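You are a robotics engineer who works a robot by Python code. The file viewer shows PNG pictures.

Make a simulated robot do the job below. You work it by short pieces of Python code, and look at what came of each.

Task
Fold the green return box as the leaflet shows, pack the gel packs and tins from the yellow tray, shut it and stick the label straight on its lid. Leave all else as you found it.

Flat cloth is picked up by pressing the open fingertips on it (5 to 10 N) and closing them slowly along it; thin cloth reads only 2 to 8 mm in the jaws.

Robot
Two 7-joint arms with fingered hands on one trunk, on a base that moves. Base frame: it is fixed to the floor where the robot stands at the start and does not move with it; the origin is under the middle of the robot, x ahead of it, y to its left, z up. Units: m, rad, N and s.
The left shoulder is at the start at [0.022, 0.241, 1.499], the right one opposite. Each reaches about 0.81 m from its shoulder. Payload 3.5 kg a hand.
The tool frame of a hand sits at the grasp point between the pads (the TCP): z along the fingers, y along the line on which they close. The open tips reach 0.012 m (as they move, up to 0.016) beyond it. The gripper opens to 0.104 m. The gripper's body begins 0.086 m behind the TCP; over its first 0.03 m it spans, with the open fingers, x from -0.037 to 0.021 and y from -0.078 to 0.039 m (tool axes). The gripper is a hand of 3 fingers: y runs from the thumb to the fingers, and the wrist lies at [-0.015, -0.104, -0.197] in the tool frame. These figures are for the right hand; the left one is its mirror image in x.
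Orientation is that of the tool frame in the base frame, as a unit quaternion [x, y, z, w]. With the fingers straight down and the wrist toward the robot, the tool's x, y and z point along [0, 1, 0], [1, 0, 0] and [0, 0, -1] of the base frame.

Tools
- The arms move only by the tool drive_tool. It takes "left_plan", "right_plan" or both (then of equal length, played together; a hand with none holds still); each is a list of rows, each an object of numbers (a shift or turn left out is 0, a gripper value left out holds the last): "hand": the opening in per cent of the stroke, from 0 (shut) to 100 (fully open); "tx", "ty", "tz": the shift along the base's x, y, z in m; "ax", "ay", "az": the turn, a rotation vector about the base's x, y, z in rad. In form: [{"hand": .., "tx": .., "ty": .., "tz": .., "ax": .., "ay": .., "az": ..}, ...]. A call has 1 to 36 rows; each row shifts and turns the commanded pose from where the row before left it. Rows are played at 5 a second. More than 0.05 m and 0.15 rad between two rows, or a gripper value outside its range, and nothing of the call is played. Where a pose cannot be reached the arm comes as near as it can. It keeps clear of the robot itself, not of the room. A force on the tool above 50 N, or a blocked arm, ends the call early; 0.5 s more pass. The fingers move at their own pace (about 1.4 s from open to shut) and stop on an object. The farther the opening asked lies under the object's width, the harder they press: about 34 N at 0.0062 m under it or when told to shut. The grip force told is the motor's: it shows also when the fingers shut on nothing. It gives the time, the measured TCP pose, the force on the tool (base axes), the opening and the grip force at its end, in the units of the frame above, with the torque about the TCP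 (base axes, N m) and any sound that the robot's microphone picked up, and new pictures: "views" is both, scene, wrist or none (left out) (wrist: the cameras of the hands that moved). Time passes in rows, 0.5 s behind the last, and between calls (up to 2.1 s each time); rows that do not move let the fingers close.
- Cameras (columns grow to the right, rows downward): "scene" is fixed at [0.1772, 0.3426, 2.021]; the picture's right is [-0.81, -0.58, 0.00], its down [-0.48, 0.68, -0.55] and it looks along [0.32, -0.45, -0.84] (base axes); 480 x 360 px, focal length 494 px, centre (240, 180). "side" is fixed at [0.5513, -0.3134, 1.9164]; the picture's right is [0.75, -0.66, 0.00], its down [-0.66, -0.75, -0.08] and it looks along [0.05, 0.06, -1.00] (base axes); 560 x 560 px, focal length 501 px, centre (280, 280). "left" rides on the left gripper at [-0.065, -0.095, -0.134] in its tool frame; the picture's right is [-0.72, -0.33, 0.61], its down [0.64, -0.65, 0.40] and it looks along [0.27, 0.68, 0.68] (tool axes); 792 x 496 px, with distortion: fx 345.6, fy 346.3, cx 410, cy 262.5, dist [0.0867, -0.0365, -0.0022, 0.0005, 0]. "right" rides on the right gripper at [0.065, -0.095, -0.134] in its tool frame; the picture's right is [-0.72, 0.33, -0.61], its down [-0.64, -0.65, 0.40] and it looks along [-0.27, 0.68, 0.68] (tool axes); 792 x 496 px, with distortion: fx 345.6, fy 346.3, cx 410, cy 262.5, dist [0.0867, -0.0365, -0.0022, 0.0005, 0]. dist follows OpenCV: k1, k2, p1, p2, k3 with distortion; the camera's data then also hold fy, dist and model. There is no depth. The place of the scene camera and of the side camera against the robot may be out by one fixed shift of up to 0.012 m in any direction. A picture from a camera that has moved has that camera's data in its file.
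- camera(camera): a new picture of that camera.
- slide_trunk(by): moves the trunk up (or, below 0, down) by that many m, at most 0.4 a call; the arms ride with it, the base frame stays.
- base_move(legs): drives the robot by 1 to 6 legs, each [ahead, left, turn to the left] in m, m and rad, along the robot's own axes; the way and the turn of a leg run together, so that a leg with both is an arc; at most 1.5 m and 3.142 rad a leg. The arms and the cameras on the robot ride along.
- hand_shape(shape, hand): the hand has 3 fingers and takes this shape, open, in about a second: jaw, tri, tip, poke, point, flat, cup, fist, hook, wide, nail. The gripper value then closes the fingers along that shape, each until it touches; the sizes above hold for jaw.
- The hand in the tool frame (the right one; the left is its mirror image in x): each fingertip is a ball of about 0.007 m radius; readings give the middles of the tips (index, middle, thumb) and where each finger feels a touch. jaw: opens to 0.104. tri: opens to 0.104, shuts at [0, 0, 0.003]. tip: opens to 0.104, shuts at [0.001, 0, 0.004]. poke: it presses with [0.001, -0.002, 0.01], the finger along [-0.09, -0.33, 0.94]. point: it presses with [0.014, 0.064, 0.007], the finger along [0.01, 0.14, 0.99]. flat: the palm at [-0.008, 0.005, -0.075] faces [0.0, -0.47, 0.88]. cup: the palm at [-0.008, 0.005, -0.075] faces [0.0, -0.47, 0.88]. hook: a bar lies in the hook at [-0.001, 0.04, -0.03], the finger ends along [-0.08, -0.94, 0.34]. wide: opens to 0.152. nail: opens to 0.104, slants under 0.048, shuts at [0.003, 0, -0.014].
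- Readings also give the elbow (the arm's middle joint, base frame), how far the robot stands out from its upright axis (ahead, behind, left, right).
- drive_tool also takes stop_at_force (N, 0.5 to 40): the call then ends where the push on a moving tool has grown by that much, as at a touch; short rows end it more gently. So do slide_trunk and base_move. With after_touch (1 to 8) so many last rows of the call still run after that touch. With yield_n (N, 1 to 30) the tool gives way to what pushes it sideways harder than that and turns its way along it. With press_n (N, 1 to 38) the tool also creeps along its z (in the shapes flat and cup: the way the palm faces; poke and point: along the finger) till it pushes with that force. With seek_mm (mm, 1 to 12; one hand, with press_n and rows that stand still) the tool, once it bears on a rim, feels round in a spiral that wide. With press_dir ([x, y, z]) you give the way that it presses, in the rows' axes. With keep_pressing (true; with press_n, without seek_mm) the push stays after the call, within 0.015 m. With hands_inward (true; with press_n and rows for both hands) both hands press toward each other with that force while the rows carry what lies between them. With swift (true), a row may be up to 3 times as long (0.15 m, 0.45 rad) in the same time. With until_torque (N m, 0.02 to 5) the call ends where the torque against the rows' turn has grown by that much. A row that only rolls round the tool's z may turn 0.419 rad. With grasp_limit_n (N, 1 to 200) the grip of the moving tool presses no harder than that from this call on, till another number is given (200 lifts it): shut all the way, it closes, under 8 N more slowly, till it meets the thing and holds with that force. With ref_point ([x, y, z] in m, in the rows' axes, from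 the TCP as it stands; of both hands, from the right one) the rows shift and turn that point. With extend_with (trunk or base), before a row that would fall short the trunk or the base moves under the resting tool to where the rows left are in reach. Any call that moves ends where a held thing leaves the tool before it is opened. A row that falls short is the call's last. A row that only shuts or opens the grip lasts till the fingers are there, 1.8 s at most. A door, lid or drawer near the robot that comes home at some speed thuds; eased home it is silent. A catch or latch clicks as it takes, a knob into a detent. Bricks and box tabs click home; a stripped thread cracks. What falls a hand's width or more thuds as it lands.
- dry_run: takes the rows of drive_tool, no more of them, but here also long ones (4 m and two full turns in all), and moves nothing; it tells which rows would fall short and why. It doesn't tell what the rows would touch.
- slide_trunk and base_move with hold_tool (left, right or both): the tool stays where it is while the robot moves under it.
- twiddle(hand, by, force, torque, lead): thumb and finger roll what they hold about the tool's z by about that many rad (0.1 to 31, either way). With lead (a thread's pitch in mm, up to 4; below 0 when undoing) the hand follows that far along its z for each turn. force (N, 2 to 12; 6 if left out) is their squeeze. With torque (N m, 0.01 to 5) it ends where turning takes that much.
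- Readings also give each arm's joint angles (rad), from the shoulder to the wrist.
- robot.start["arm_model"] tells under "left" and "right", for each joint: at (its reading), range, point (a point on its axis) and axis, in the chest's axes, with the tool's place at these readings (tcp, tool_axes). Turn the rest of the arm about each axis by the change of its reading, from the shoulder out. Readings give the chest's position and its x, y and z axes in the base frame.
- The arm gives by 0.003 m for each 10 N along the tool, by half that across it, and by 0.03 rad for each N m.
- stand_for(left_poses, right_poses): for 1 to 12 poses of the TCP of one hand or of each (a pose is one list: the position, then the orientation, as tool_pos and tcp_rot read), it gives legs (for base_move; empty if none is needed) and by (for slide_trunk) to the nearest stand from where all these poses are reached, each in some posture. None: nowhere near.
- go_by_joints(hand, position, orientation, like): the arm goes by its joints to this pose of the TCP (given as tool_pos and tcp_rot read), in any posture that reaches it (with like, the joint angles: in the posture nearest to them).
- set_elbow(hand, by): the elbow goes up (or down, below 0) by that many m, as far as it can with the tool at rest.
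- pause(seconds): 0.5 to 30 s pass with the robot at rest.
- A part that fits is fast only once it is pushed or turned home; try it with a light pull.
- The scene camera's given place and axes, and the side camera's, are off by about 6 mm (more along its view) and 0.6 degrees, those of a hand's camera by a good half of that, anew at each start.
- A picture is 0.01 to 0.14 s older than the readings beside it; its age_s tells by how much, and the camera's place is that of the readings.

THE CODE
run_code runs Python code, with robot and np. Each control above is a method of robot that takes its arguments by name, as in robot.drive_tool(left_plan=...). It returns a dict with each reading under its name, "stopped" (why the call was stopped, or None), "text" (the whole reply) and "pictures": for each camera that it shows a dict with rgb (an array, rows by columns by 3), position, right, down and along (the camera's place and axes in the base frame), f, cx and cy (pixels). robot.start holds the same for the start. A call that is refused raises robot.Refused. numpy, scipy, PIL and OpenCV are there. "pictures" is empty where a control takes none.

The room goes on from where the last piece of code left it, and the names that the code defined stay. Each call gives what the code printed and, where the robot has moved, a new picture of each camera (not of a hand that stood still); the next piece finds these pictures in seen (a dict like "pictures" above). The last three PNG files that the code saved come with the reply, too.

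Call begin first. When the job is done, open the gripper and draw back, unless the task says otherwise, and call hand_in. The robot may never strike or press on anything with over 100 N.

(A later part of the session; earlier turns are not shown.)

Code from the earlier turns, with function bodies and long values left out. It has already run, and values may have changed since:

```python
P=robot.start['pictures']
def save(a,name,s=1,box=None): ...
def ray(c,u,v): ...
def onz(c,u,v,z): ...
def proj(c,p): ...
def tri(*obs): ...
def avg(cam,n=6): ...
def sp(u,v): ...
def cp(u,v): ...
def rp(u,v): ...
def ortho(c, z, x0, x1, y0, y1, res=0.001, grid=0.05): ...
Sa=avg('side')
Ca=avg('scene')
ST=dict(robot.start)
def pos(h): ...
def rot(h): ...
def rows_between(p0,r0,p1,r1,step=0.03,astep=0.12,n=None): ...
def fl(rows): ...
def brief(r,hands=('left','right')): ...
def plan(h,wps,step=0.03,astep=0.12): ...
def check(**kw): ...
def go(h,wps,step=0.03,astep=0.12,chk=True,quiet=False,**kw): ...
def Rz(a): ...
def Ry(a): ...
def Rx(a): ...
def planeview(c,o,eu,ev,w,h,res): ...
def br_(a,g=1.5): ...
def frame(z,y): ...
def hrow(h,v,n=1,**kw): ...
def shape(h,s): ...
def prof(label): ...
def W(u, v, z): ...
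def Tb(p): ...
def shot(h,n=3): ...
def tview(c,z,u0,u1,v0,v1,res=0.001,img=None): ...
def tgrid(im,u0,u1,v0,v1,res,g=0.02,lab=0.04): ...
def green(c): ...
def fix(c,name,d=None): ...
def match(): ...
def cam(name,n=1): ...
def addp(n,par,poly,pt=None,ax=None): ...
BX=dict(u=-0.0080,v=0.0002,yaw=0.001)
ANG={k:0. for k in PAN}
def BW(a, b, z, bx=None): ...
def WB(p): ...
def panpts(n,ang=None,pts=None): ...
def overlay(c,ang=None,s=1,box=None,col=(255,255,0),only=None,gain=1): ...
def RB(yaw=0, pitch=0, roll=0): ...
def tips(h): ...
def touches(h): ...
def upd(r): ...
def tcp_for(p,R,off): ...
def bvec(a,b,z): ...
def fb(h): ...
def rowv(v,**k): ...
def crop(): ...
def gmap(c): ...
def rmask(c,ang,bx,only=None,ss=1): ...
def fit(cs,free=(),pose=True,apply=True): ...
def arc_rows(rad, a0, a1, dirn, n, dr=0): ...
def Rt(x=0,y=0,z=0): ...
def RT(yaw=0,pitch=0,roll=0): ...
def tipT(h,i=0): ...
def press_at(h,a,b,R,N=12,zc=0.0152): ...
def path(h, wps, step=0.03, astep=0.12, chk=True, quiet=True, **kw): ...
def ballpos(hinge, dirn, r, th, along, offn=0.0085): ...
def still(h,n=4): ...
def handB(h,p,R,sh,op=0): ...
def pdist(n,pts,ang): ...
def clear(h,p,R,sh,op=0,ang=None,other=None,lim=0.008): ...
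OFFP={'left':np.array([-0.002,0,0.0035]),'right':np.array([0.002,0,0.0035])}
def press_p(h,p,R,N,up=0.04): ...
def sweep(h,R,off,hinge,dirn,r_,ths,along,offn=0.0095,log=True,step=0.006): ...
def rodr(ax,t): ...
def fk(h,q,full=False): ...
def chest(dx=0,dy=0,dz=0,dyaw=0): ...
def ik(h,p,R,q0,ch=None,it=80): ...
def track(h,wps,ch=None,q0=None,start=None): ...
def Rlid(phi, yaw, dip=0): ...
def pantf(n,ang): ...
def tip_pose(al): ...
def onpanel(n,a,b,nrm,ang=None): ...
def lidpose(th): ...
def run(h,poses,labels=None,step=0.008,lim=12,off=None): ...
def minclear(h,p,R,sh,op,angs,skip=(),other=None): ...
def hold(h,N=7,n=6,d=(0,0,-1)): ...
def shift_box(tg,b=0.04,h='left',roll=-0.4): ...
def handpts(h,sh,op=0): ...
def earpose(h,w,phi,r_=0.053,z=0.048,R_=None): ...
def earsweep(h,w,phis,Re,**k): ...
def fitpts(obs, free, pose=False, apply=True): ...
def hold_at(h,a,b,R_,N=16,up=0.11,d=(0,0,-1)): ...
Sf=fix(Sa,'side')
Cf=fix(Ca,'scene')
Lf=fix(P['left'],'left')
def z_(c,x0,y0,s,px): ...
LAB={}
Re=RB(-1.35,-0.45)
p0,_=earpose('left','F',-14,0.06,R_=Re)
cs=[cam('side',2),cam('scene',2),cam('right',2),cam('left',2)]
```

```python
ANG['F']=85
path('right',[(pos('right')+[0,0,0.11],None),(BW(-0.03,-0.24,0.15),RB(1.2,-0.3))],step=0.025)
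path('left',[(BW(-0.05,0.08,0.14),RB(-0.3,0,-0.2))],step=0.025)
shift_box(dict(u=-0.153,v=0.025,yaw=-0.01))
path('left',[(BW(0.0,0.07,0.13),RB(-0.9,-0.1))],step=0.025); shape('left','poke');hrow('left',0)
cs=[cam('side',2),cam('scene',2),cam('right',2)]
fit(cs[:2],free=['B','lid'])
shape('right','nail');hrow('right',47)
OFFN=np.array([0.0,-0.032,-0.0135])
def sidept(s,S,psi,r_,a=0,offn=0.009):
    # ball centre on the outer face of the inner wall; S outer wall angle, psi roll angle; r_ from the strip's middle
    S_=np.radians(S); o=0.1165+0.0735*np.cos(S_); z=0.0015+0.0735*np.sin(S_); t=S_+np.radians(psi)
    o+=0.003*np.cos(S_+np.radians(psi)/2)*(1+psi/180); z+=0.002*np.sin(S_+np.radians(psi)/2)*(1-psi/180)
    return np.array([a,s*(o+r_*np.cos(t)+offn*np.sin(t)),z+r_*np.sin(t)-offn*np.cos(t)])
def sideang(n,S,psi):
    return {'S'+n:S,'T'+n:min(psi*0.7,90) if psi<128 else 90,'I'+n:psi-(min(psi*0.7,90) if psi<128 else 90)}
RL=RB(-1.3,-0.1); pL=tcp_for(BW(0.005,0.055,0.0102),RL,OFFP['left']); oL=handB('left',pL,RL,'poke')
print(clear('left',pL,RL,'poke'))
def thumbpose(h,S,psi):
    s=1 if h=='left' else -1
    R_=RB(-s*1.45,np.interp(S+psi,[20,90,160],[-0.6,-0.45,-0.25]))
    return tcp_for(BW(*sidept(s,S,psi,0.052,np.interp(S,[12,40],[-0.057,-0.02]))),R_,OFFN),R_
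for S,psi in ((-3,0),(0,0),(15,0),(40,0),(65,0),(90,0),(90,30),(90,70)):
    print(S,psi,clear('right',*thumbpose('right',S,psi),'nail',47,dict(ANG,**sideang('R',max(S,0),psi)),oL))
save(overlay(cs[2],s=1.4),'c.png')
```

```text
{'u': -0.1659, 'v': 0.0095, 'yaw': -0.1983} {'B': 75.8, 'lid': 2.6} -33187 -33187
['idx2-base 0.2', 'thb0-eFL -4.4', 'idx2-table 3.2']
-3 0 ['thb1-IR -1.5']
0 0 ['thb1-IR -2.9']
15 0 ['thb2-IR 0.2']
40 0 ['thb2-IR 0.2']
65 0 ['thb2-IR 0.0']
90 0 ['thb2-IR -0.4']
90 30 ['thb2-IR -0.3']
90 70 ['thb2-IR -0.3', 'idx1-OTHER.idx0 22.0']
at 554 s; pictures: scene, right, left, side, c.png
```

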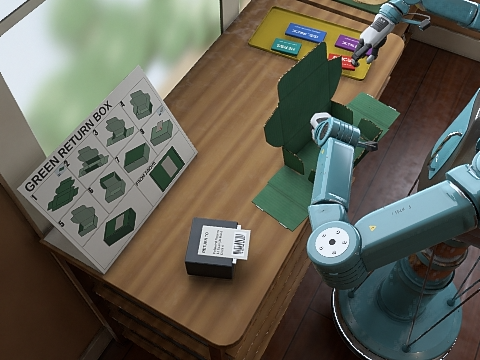

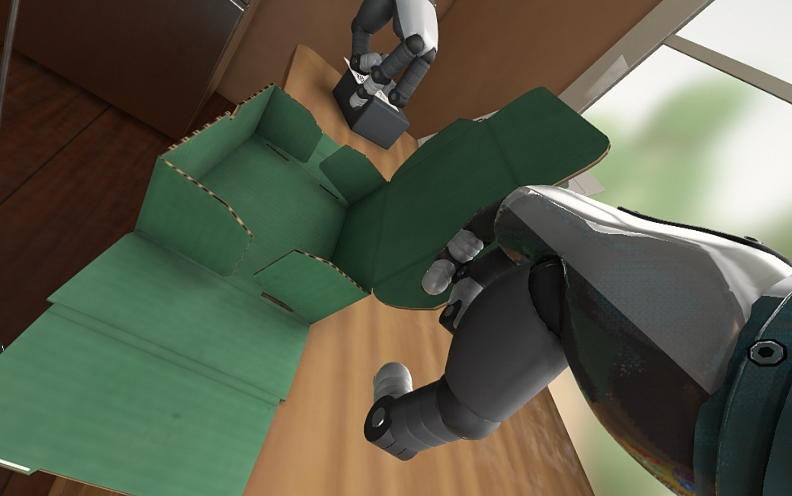

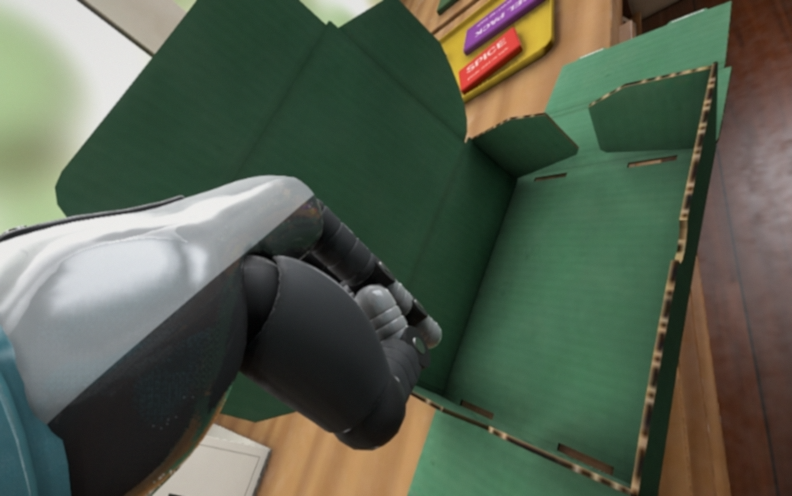

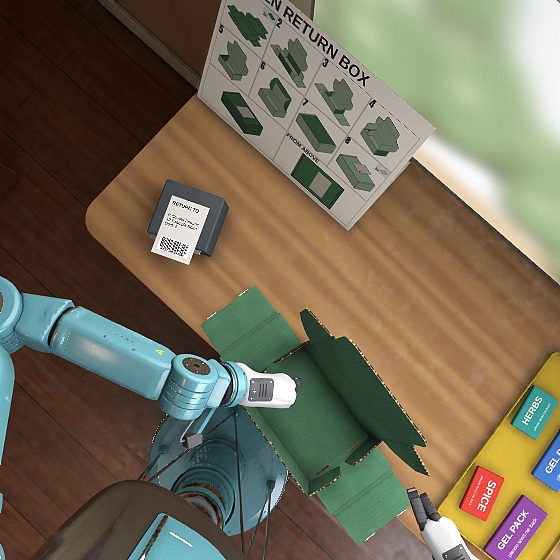

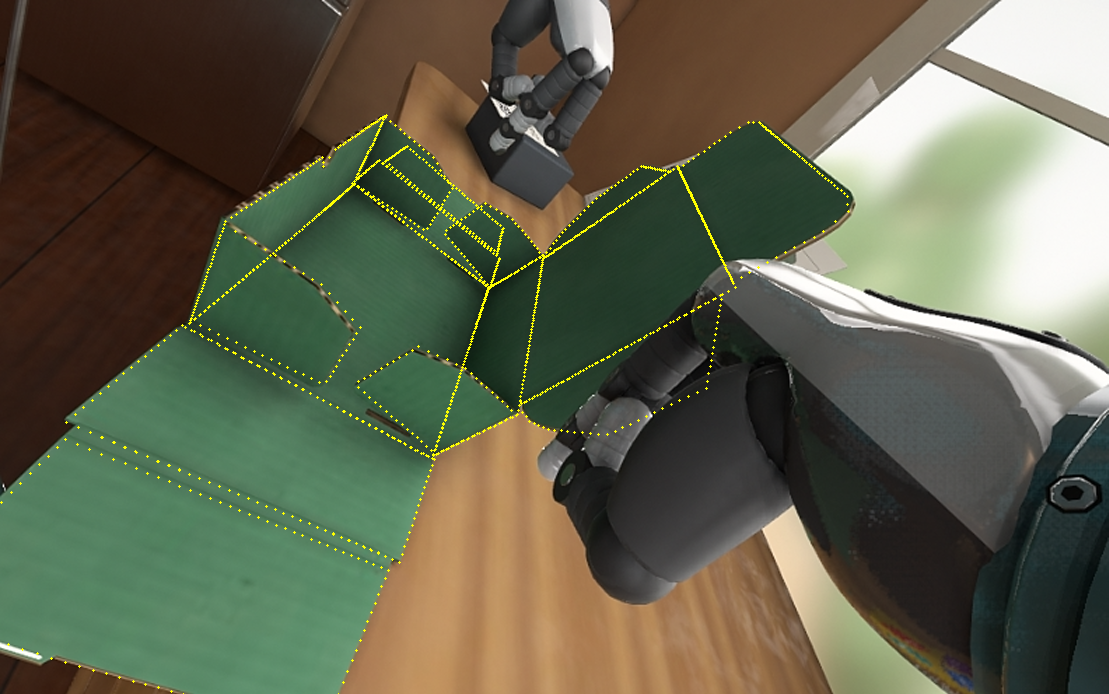

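```python
def look(free=(),n=1,extra=()):
    cs=[cam('side',n),cam('scene',n)]+[cam(e,n) for e in extra]; fit(cs,free=list(free)); return cs
shape('left','jaw');hrow('left',30); look()
RP=RB(0,0.05,-0.3); top=panpts('F',pts=[(-0.074-0.053,0.04)])[0]
path('left',[(BW(top[0]+0.02,0.04,0.12),RP),(BW(top[0],0.04,0.10),RP),(BW(top[0],0.04,0.054),RP)],step=0.025); look()
hrow('left',0,grasp_limit_n=25); print(ST['left_fingertips'],ST.get('left_touch')); look()
p0=WB(pos('left')); tg=dict(u=-0.151,v=0.025,yaw=-0.02); dy=tg['yaw']-BX['yaw']
path('left',[(BW(*p0,tg),Rz(dy)*rot('left'))],step=0.006,astep=0.03); BX.update(tg); look()
```

```text
{'u': -0.1659, 'v': 0.0094, 'yaw': -0.1986} {} -32941 -32941
{'u': -0.1659, 'v': 0.0094, 'yaw': -0.1987} {} -37050 -37050
[[-0.0058, 0.0038, 0.0034], [0.0108, 0.0043, 0.0033], [0.0, -0.0093, 0.0021]] [[-0.0055, 0.0001, 0.0039], [0.0103, -0.0007, 0.0041], [-0.0012, -0.004, 0.0019]]
{'u': -0.1673, 'v': 0.0097, 'yaw': -0.1935} {} -37111 -37111
{'u': -0.1649, 'v': 0.0124, 'yaw': -0.2173} {} -36369 -36369
at 563 s; pictures: scene, left, side
```

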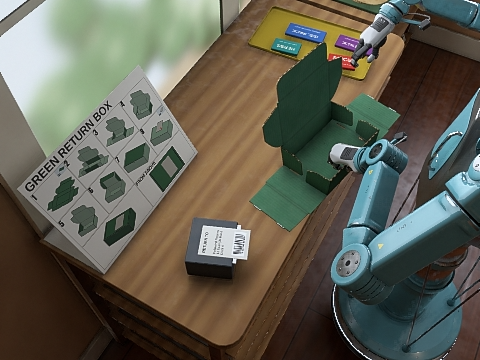

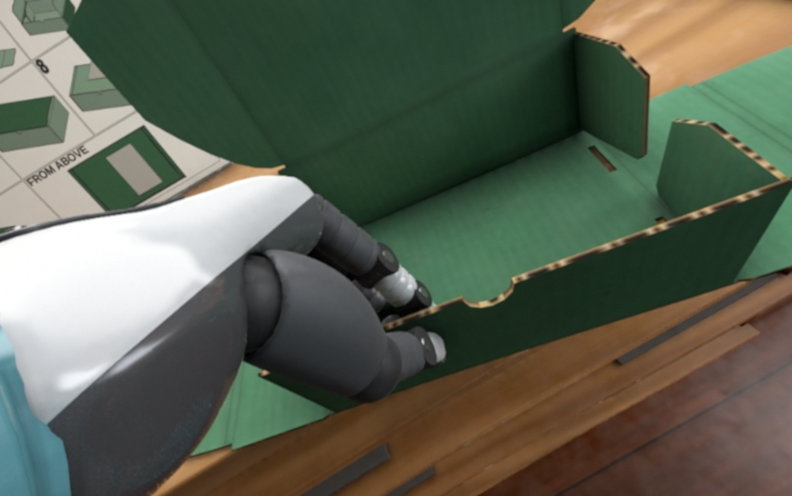

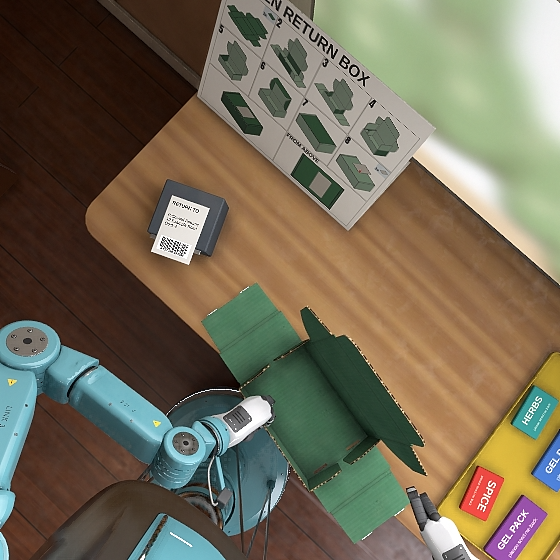

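```python
hrow('left',0,grasp_limit_n=8); look()
pv=WB(pos('left')); pvT=Tb(pos('left')); print(pv,pvT)
def bx_about(yaw):
    c,s=np.cos(yaw),np.sin(yaw); return dict(u=pvT[0]-(pv[0]*c-pv[1]*s),v=pvT[1]-(pv[0]*s+pv[1]*c),yaw=yaw)
Rr=RT(0.5,-0.3); fw=panpts('F',pts=[(-0.074-0.045,-0.088)])[0]
def pushpose(yaw,gap=0): return tcp_for(BW(fw[0]-0.009-gap,fw[1],0.045,bx_about(yaw)),Rr,OFFN),Rr
p0,_=pushpose(BX['yaw'],0.015)
print(clear('right',p0,Rr,'nail',47,other=handB('left',pos('left'),rot('left'),'jaw',0)))
path('right',[(p0+[0.03,-0.03,0.09],Rr),(p0+[0,0,0.05],Rr),(p0,Rr)],step=0.025)
path('right',[pushpose(y) for y in np.linspace(BX['yaw'],-0.01,4)],step=0.005,quiet=False)
BX.update(bx_about(-0.01)); look()
```

```text
{'u': -0.1656, 'v': 0.0113, 'yaw': -0.2075} {} -36284 -36284
[-0.0713  0.0412  0.054 ] [-0.2269  0.0662  0.954 ]
['mid1-F -2.5']
DRY: right hand would fall short: row 7 (row 7: joint 4 at its end (1 is at the shoulder); short by 0.024 m and 0.105 rad; another posture of the arm reaches the last pose; with extend_with the robot looks for a place from which the rows are in reach)
right fingertips at the last pose, as now bent (base frame): [[0.394, -0.523, 0.963], [0.362, -0.556, 0.985], [0.344, -0.558, 0.944]]
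Traceback (most recent call last):
  File "code69", line 10, in <module>
    path('right',[(p0+[0.03,-0.03,0.09],Rr),(p0+[0,0,0.05],Rr),(p0,Rr)],step=0.025)
    ~~~~^^^^^^^^^^^^^^^^^^^^^^^^^^^^^^^^^^^^^^^^^^^^^^^^^^^^^^^^^^^^^^^^^^^^^^^^^^^
  File "code33", line 12, in path
    if chk and not check(**{h+'_plan':rows[:36]}): raise Exception('dry run short')
                                                   ^^^^^^^^^^^^^^^^^^^^^^^^^^^^^^^^
Exception: dry run short
at 564 s; pictures: scene, side
```

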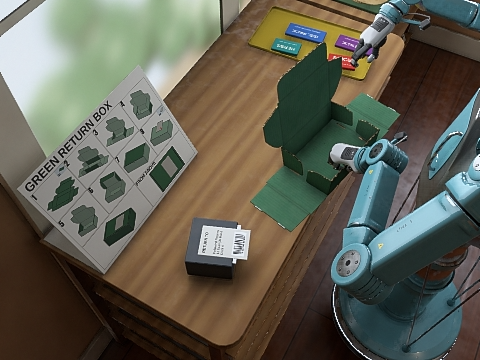

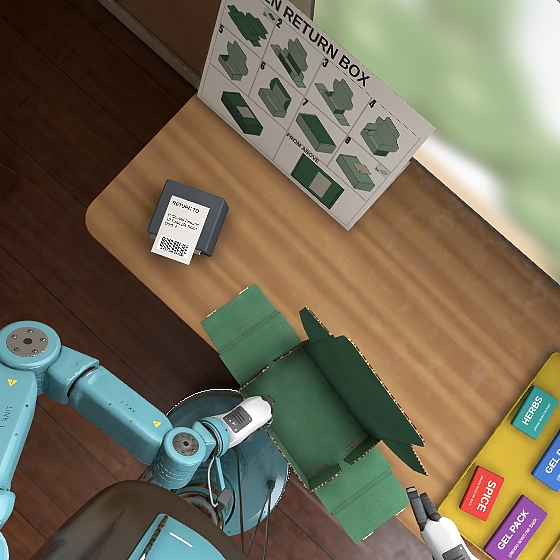

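```python
shape('right','poke');hrow('right',0)
Rr=RT(1.25,-0.2,0.15)
def pushpose(yaw,gap=0): return tcp_for(BW(fw[0]-0.0095-gap,fw[1],0.052,bx_about(yaw)),Rr,OFFP['right']),Rr
p0,_=pushpose(BX['yaw'],0.012)
print(clear('right',p0,Rr,'poke',0,other=handB('left',pos('left'),rot('left'),'jaw',0)))
path('right',[(p0+[0.02,-0.04,0.06],Rr),(p0+[0,0,0.035],Rr),(p0,Rr)],step=0.025)
path('right',[pushpose(y) for y in np.linspace(BX['yaw'],-0.01,4)],step=0.005,quiet=False)
BX.update(bx_about(-0.01)); look()
```

```text
['mid1-F 6.3']
time: 571.5 | Rtool_pos: [0.3873, -0.5652, 0.9534] | Rtcp_rot: [0.115, 0.986, 0.106, -0.063] | Rforce: [-0.8, 0.4, -0.7] | Rwrist_torque: [-0.01, 0.0, 0.02] | Rwidth: 0.0001 | Rgrasp_force: 0.0 | Rtouch: [[-0.003, 0.0106, -0.0202], -, -]
{'u': -0.1576, 'v': 0.0236, 'yaw': -0.0382} {} -34244 -34244
at 571 s; pictures: scene, right, side
```

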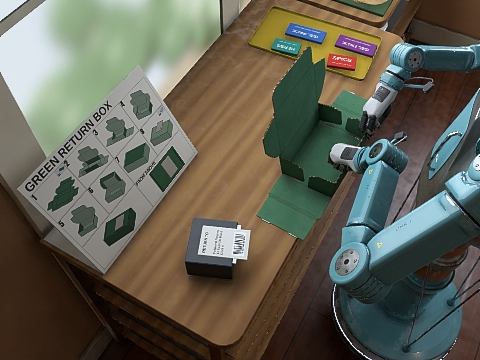

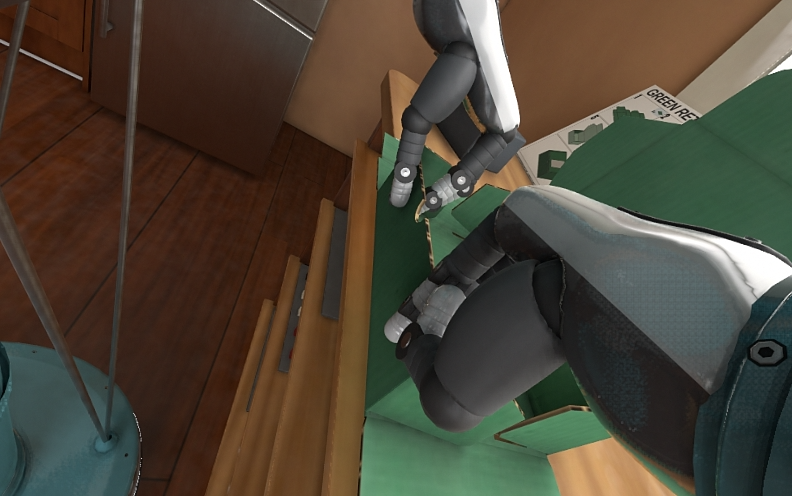

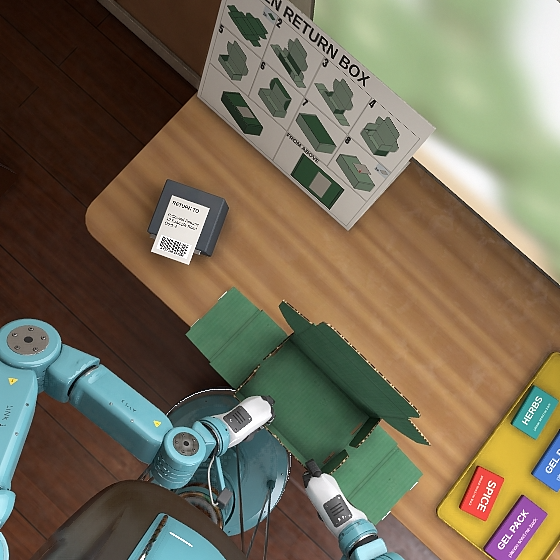

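```python
hrow('left',30,grasp_limit_n=200)
path('right',[(pos('right')+bvec(-0.012,0,0.0),None),(pos('right')+bvec(-0.012,-0.03,0.06),None),(BW(-0.06,-0.25,0.10),RB(1.4,-0.5))],step=0.02)
path('left',[(pos('left')+bvec(0.0,0,0.04),None),(BW(-0.02,0.05,0.125),RB(-0.9,-0.0))],step=0.02); shape('left','poke');hrow('left',0)
look(['B','lid'])
hold_at('left',0.018,0.048,RB(-1.3,0.03),N=17,up=0.10)
oL=handB('left',pos('left'),rot('left'),'poke')
shape('right','nail');hrow('right',47); print(ST['right_fingertips'])
look()
def thumbpose(h,S,psi,a0=-0.055):
    s=1 if h=='left' else -1
    R_=RB(-s*1.45,np.interp(S+psi,[20,90,160],[-0.6,-0.45,-0.25]))
    return tcp_for(BW(*sidept(s,S,psi,0.054,np.interp(S,[12,40],[a0,-0.02]))),R_,OFFN),R_
for S,psi in ((-4,0),(90,60)):
    print(S,psi,clear('right',*thumbpose('right',S,psi),'nail',47,dict(ANG,**sideang('R',max(S,0),psi)),oL))
p0,Rr=thumbpose('right',-5,0)
print('thumb u',Tb(p0+Rr.apply(OFFN)))
path('right',[(p0+bvec(0,-0.042,0.06),Rr),(p0+bvec(0,-0.042,0),Rr)],step=0.015,quiet=False)
print(tips('right'))
save(overlay(cam('right'),s=1.4),'c.png')
```

```text
{'u': -0.1563, 'v': 0.0238, 'yaw': -0.0336} {'B': 75.7, 'lid': 3.2} -30937 -30937
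['idx2-base 0.2', 'idx2-table 3.2']
time: 585.7 | Ltool_pos: [0.4784, -0.4182, 0.9134] | Ltcp_rot: [0.985, 0.171, -0.003, -0.014] | Lforce: [-0.8, 1.1, 2.4] | Lwrist_torque: [-0.02, 0.0, 0.0] | Lwidth: 0.0001 | Lgrasp_force: 0.1 | Ltouch: [[-0.005, 0.0042, 0.011], -, -] | stopped in row 7 (left hand): the force on the tool changed by as much as was asked; the commanded pose now lies on the row's line, as far along as the tool got
hold left [-1.  -1.5 13.2] [0.0182 0.0466 0.0103] [-0.0024, -0.0022, 0.002]
[[0.0014, 0.0303, -0.0136], [-0.009, -0.0036, -0.0471], [0.0005, -0.0319, -0.0141]]
{'u': -0.1566, 'v': 0.0255, 'yaw': -0.0347} {} -28287 -28287
-4 0 ['idx2-TR 8.0', 'thb1-IR 0.7']
90 60 ['thb2-IR -0.4']
thumb u [-0.2201 -0.2181  0.8812]
time: 592.6 | Rtool_pos: [0.4286, -0.7221, 0.8873] | Rtcp_rot: [0.022, 0.955, 0.295, 0.008] | Rforce: [-0.3, 0.3, 0.6] | Rwrist_torque: [-0.04, -0.02, 0.01] | Rwidth: 0.0494 | Rgrasp_force: 0.0
[[-0.0503 -0.2357  0.0156]
 [-0.0454 -0.2835  0.0242]
 [-0.0553 -0.2871 -0.0191]]
at 593 s; pictures: scene, right, left, side, c.png
```

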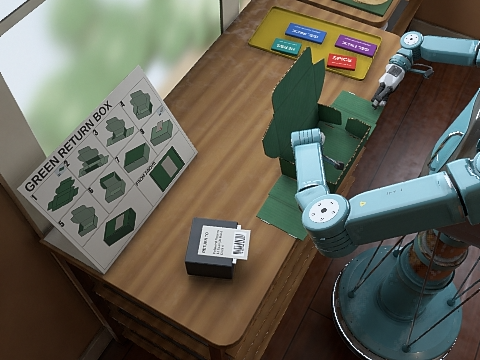

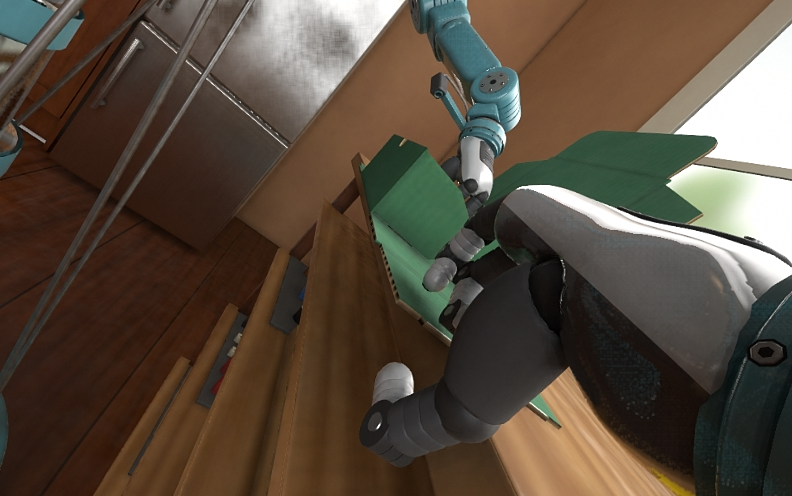

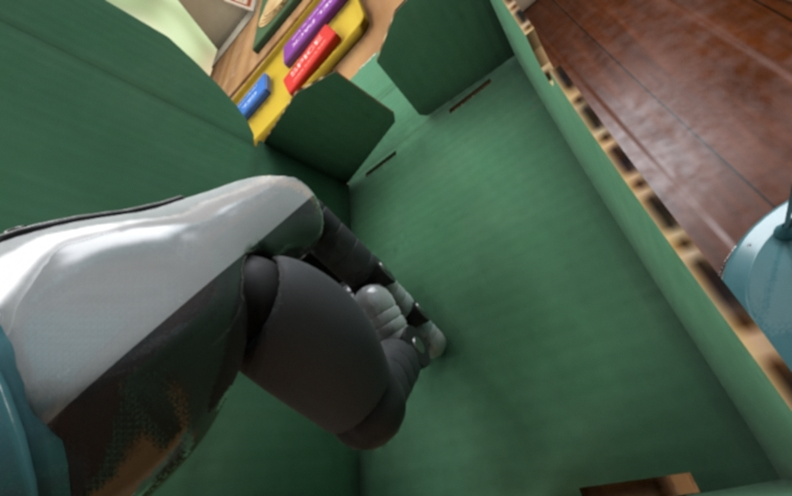

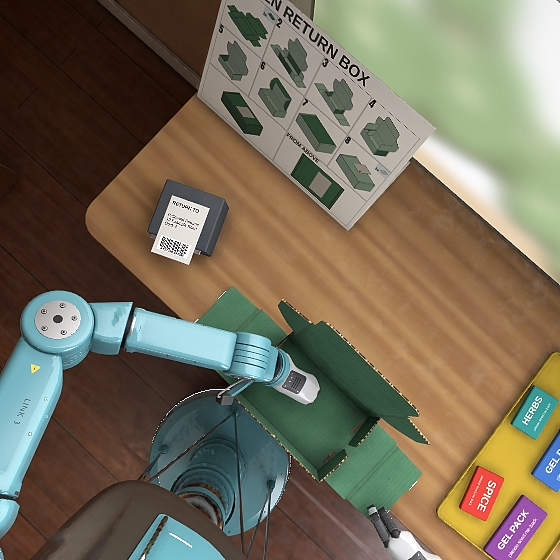

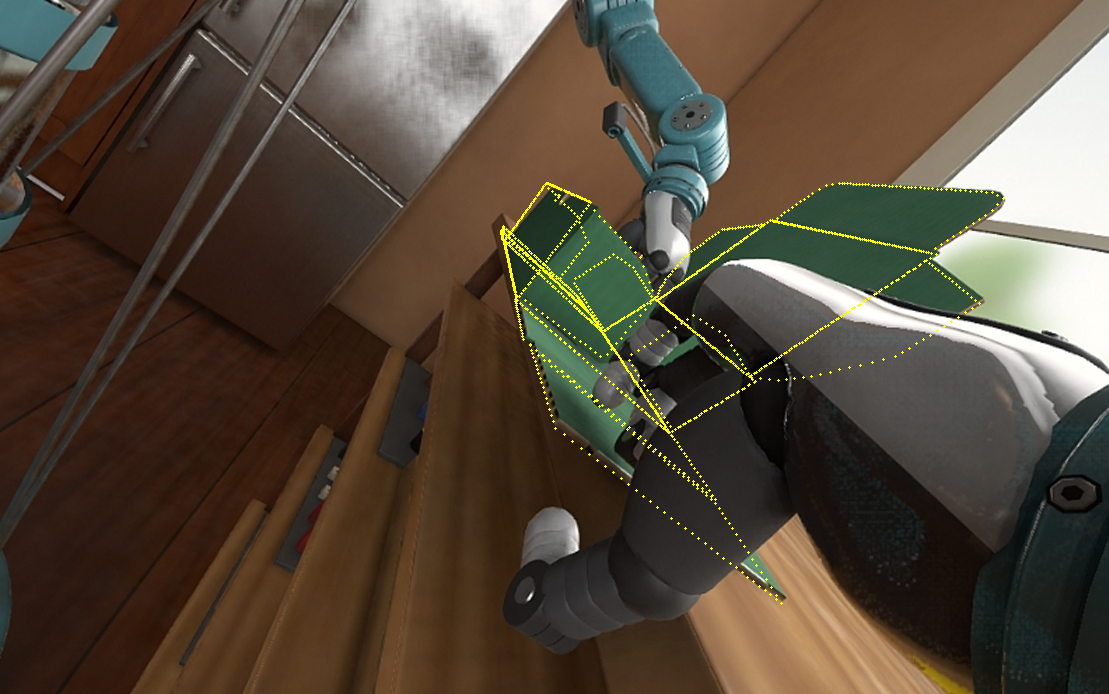

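```python
path('right',[(p0,Rr)],step=0.01)
r=path('right',[thumbpose('right',S,0) for S in (0,6,12,25,40,55)],step=0.012,astep=0.1); print(fb('right'),ST.get('right_touch'),r['stopped'])
r=path('right',[thumbpose('right',S,0) for S in (68,80)],step=0.012,astep=0.1); print(fb('right'),ST.get('right_touch'),r['stopped'])
ANG.update(sideang('R',80,0))
cs=[cam('side'),cam('scene'),cam('right'),cam('left')]
save(overlay(cs[3],s=1.4,only=['SR','TR','IR','eBR','eFR']),'c.png');save(overlay(cs[1],s=4,box=(240,30,420,260)),'a.png')
```

```text
[-1.0958 -1.3263 -1.2   ] [None, None, [0.0011, -0.0244, -0.0134]] None
[-0.0702 -0.9975 -0.3   ] [None, None, [0.002, -0.028, -0.0079]] None
at 600 s; pictures: scene, right, side, c.png, a.png
```

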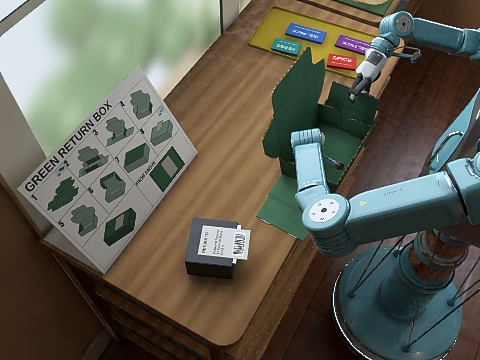

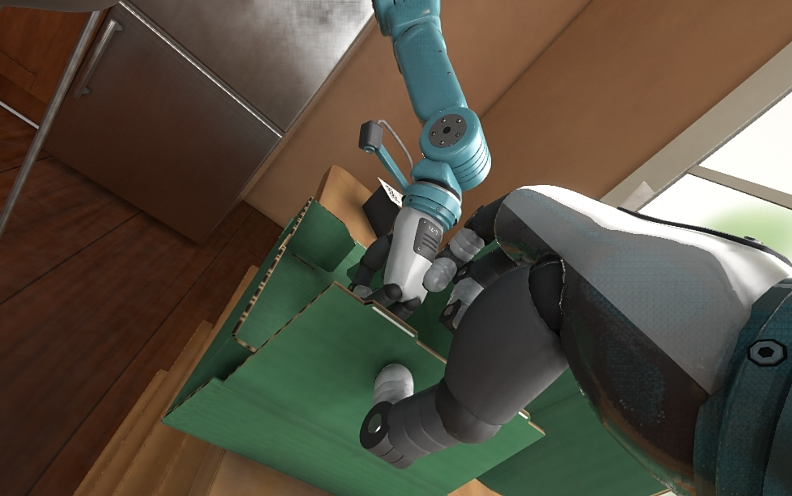

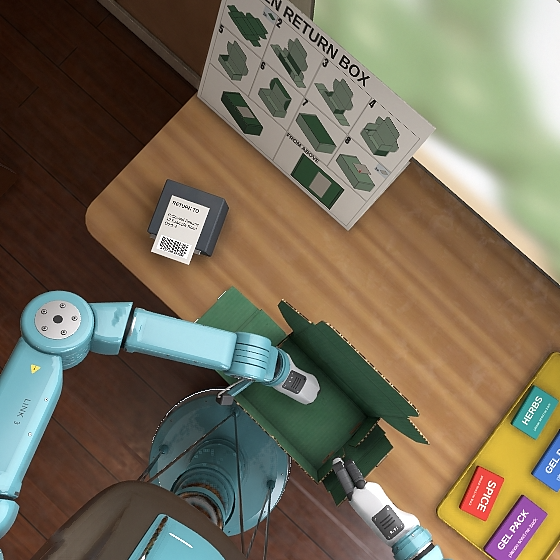

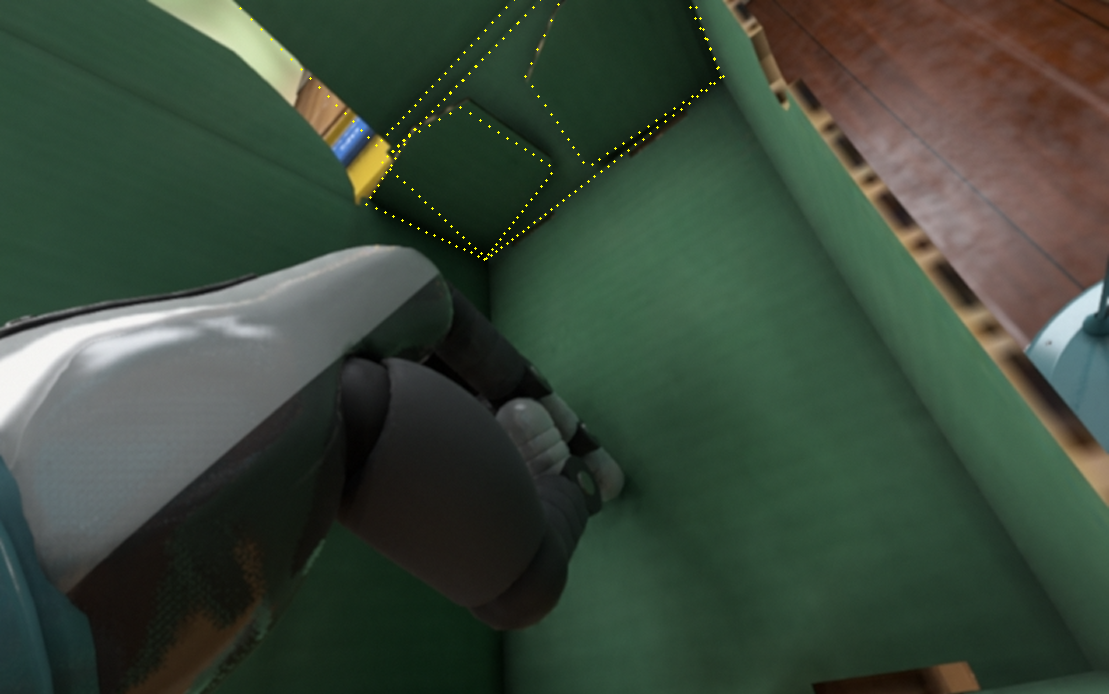

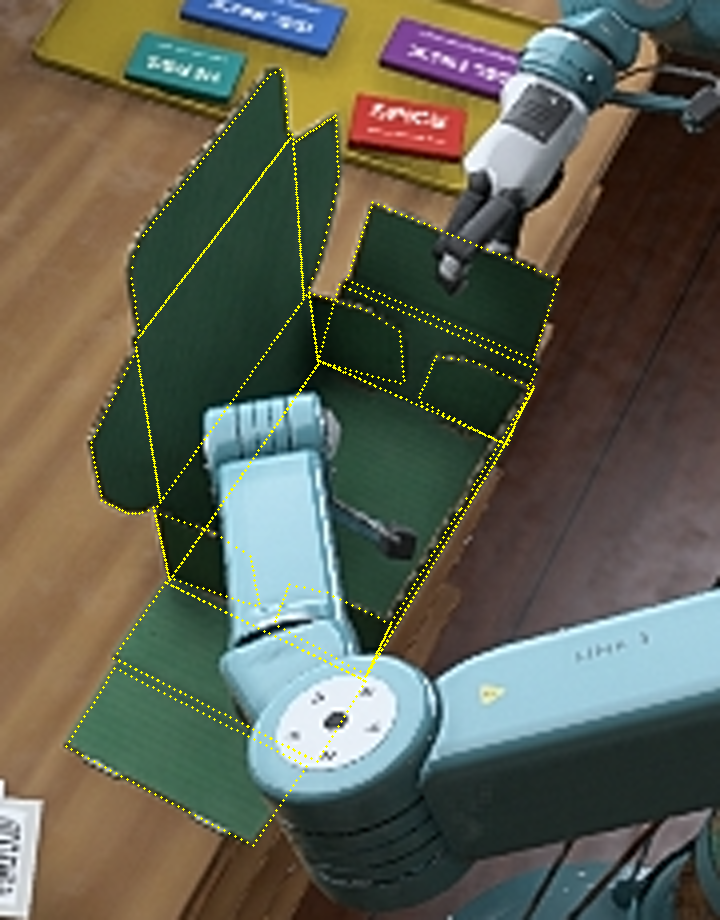

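```python
ims=[]
for S_,psi in ((90,0),(90,30),(90,60)):
    r=path('right',[thumbpose('right',S_,psi-15 if psi else 0),thumbpose('right',S_,psi)],step=0.008,astep=0.1); still('right',3); print(psi,fb('right'),ST.get('right_touch'),r['stopped'])
    ANG.update(sideang('R',S_,psi))
    ims.append(overlay(cam('scene'),s=4,box=(280,50,400,170),only=['SR','TR','IR','B','F']))
cs=[cam('side'),cam('scene'),cam('right'),cam('left')]
save(np.hstack(ims),'a.png')
save(overlay(cs[3],s=1.4,only=['SR','TR','IR','eBR','eFR']),'c.png');save(overlay(cs[2],s=1.4,only=['SR','TR','IR','F']),'b.png')
```

```text
0 [-0.1316 -0.8729  0.33  ] [None, None, [0.0003, -0.028, -0.006]] None
30 [ 0.0568 -1.8987  0.21  ] [None, None, [-0.0029, -0.0272, -0.0057]] None
60 [-0.0719 -1.4485  1.17  ] [None, None, [-0.0031, -0.0271, -0.0056]] None
at 607 s; pictures: scene, right, left, side, a.png, c.png, b.png
```

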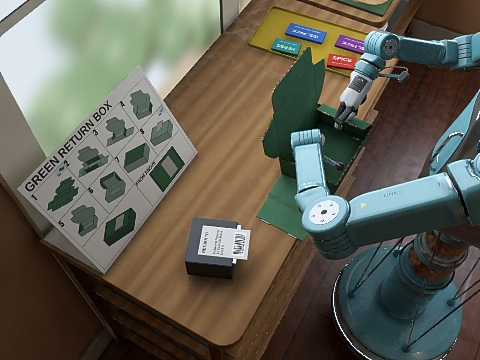

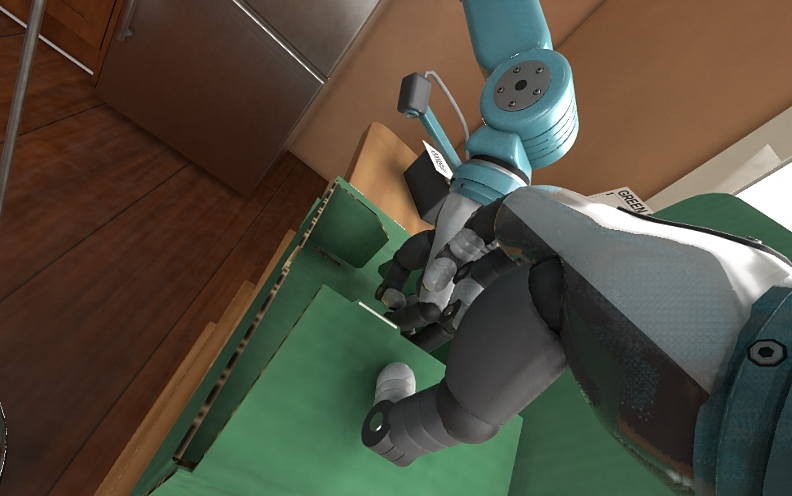

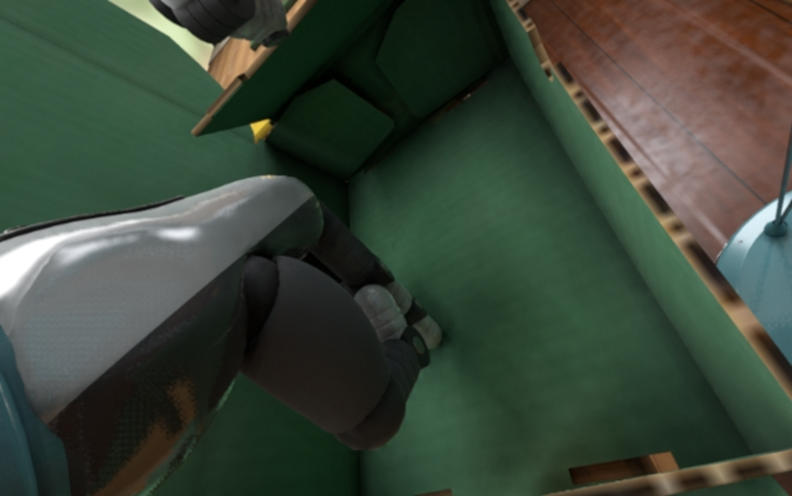

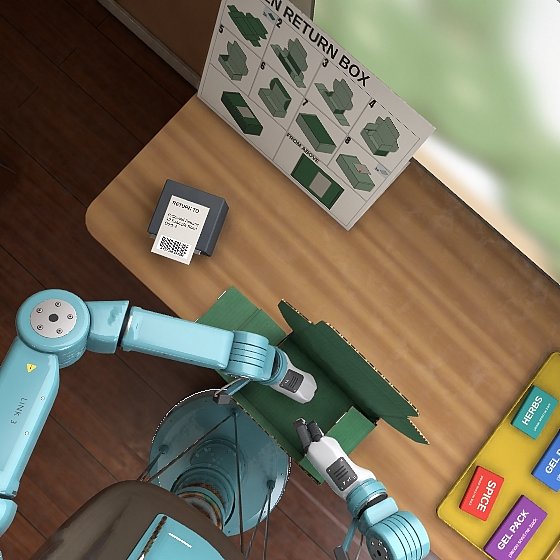

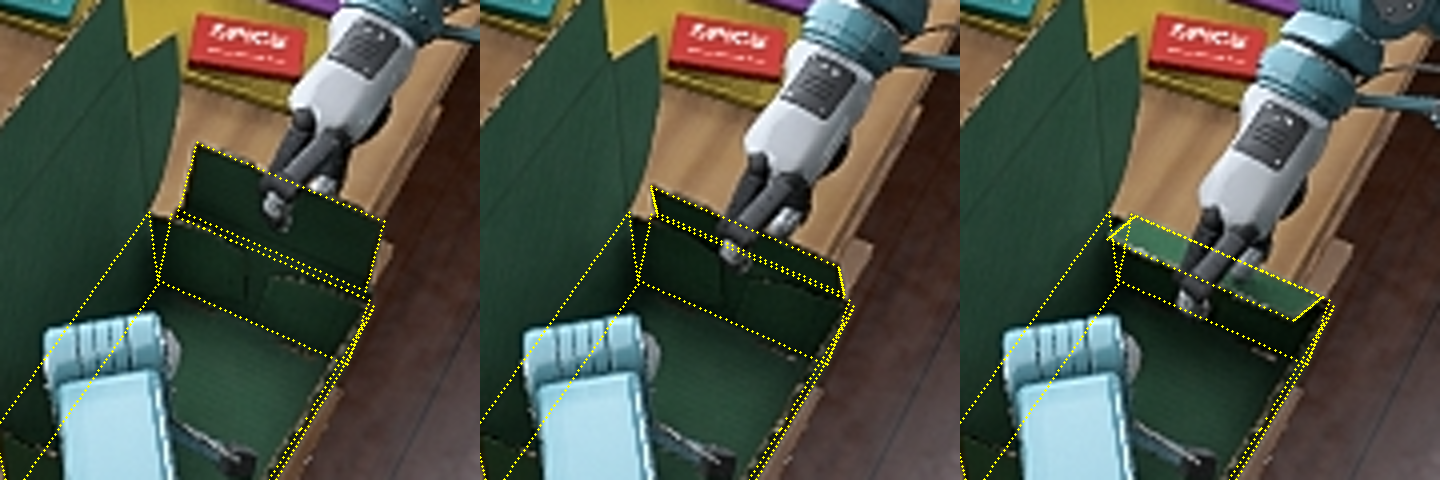

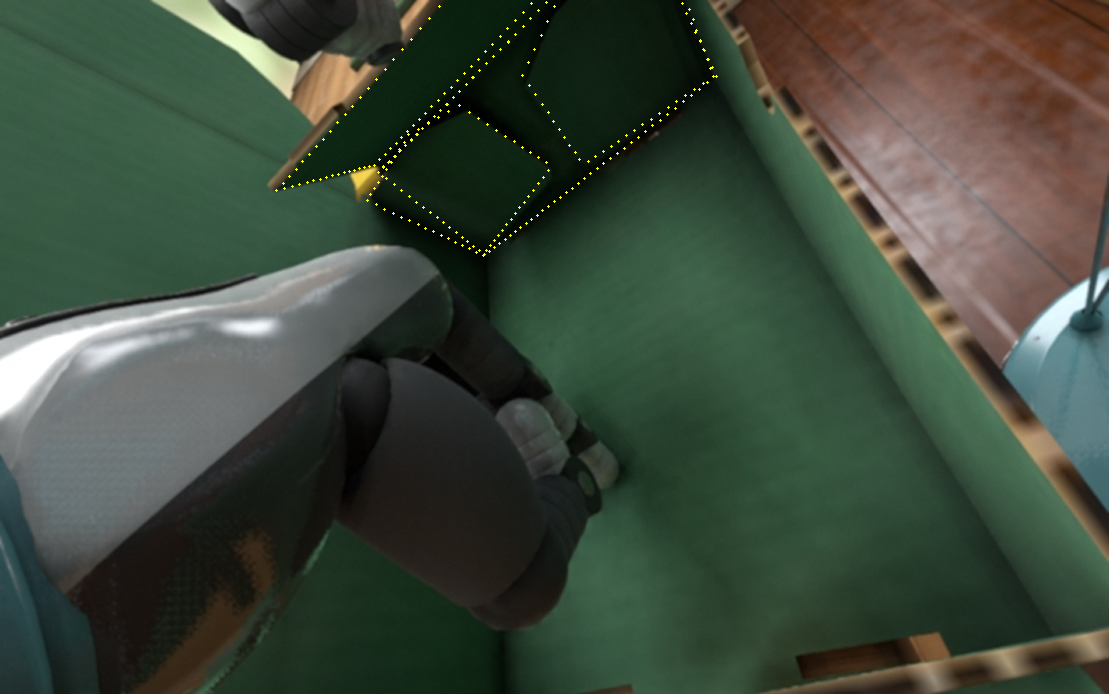

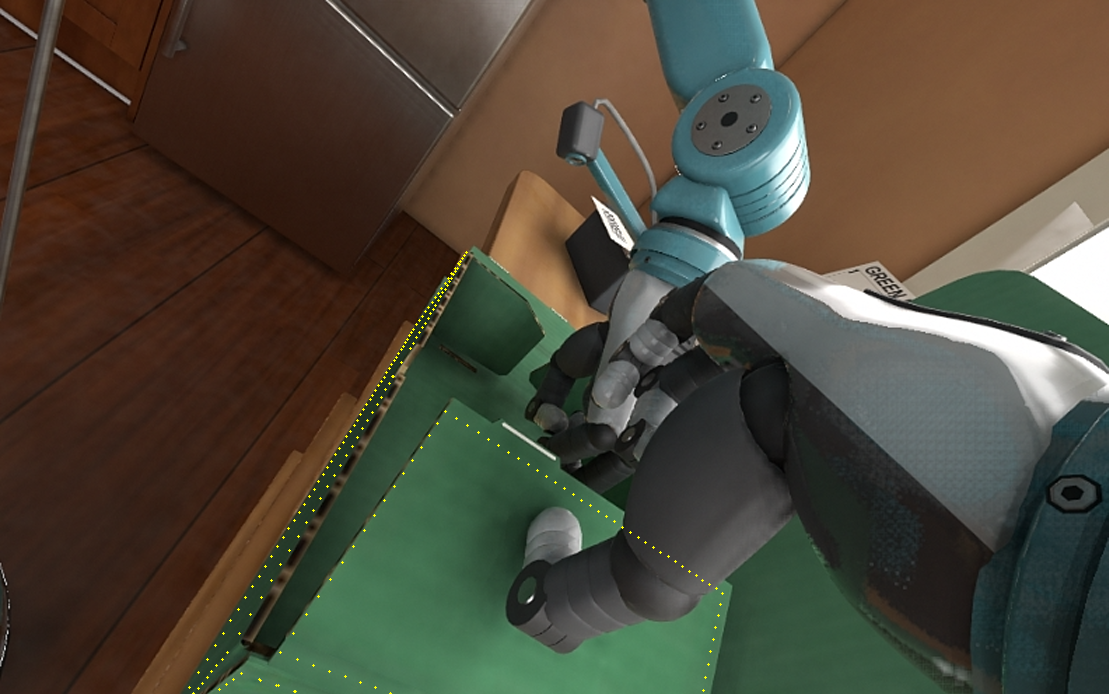

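```python
path('right',[thumbpose('right',90,30),thumbpose('right',90,0),thumbpose('right',75,0),thumbpose('right',58,0)],step=0.015,astep=0.12)
print(ST.get('right_touch'))
path('right',[(pos('right')+bvec(0,-0.03,0.03),None)],step=0.02)
ANG.update(sideang('R',62,10))
cs=[cam('side',2),cam('scene',2),cam('right',2),cam('left')]
fit(cs[:2],free=['B','SR','TR']); fit(cs[:3],free=['SR','TR'])
save(overlay(cs[1],s=4,box=(240,30,420,260)),'a.png');save(overlay(cs[2],s=1.4,only=['SR','TR','IR','F']),'b.png')
```

```text
None
{'u': -0.1551, 'v': 0.0233, 'yaw': -0.0322} {'B': 76.1, 'SR': 69.2, 'TR': 12.7} -26425 -26425
{'u': -0.1545, 'v': 0.0254, 'yaw': -0.0333} {'SR': 67.8, 'TR': 13.2} -56026 -56026
at 611 s; pictures: scene, right, left, side, a.png, b.png
```

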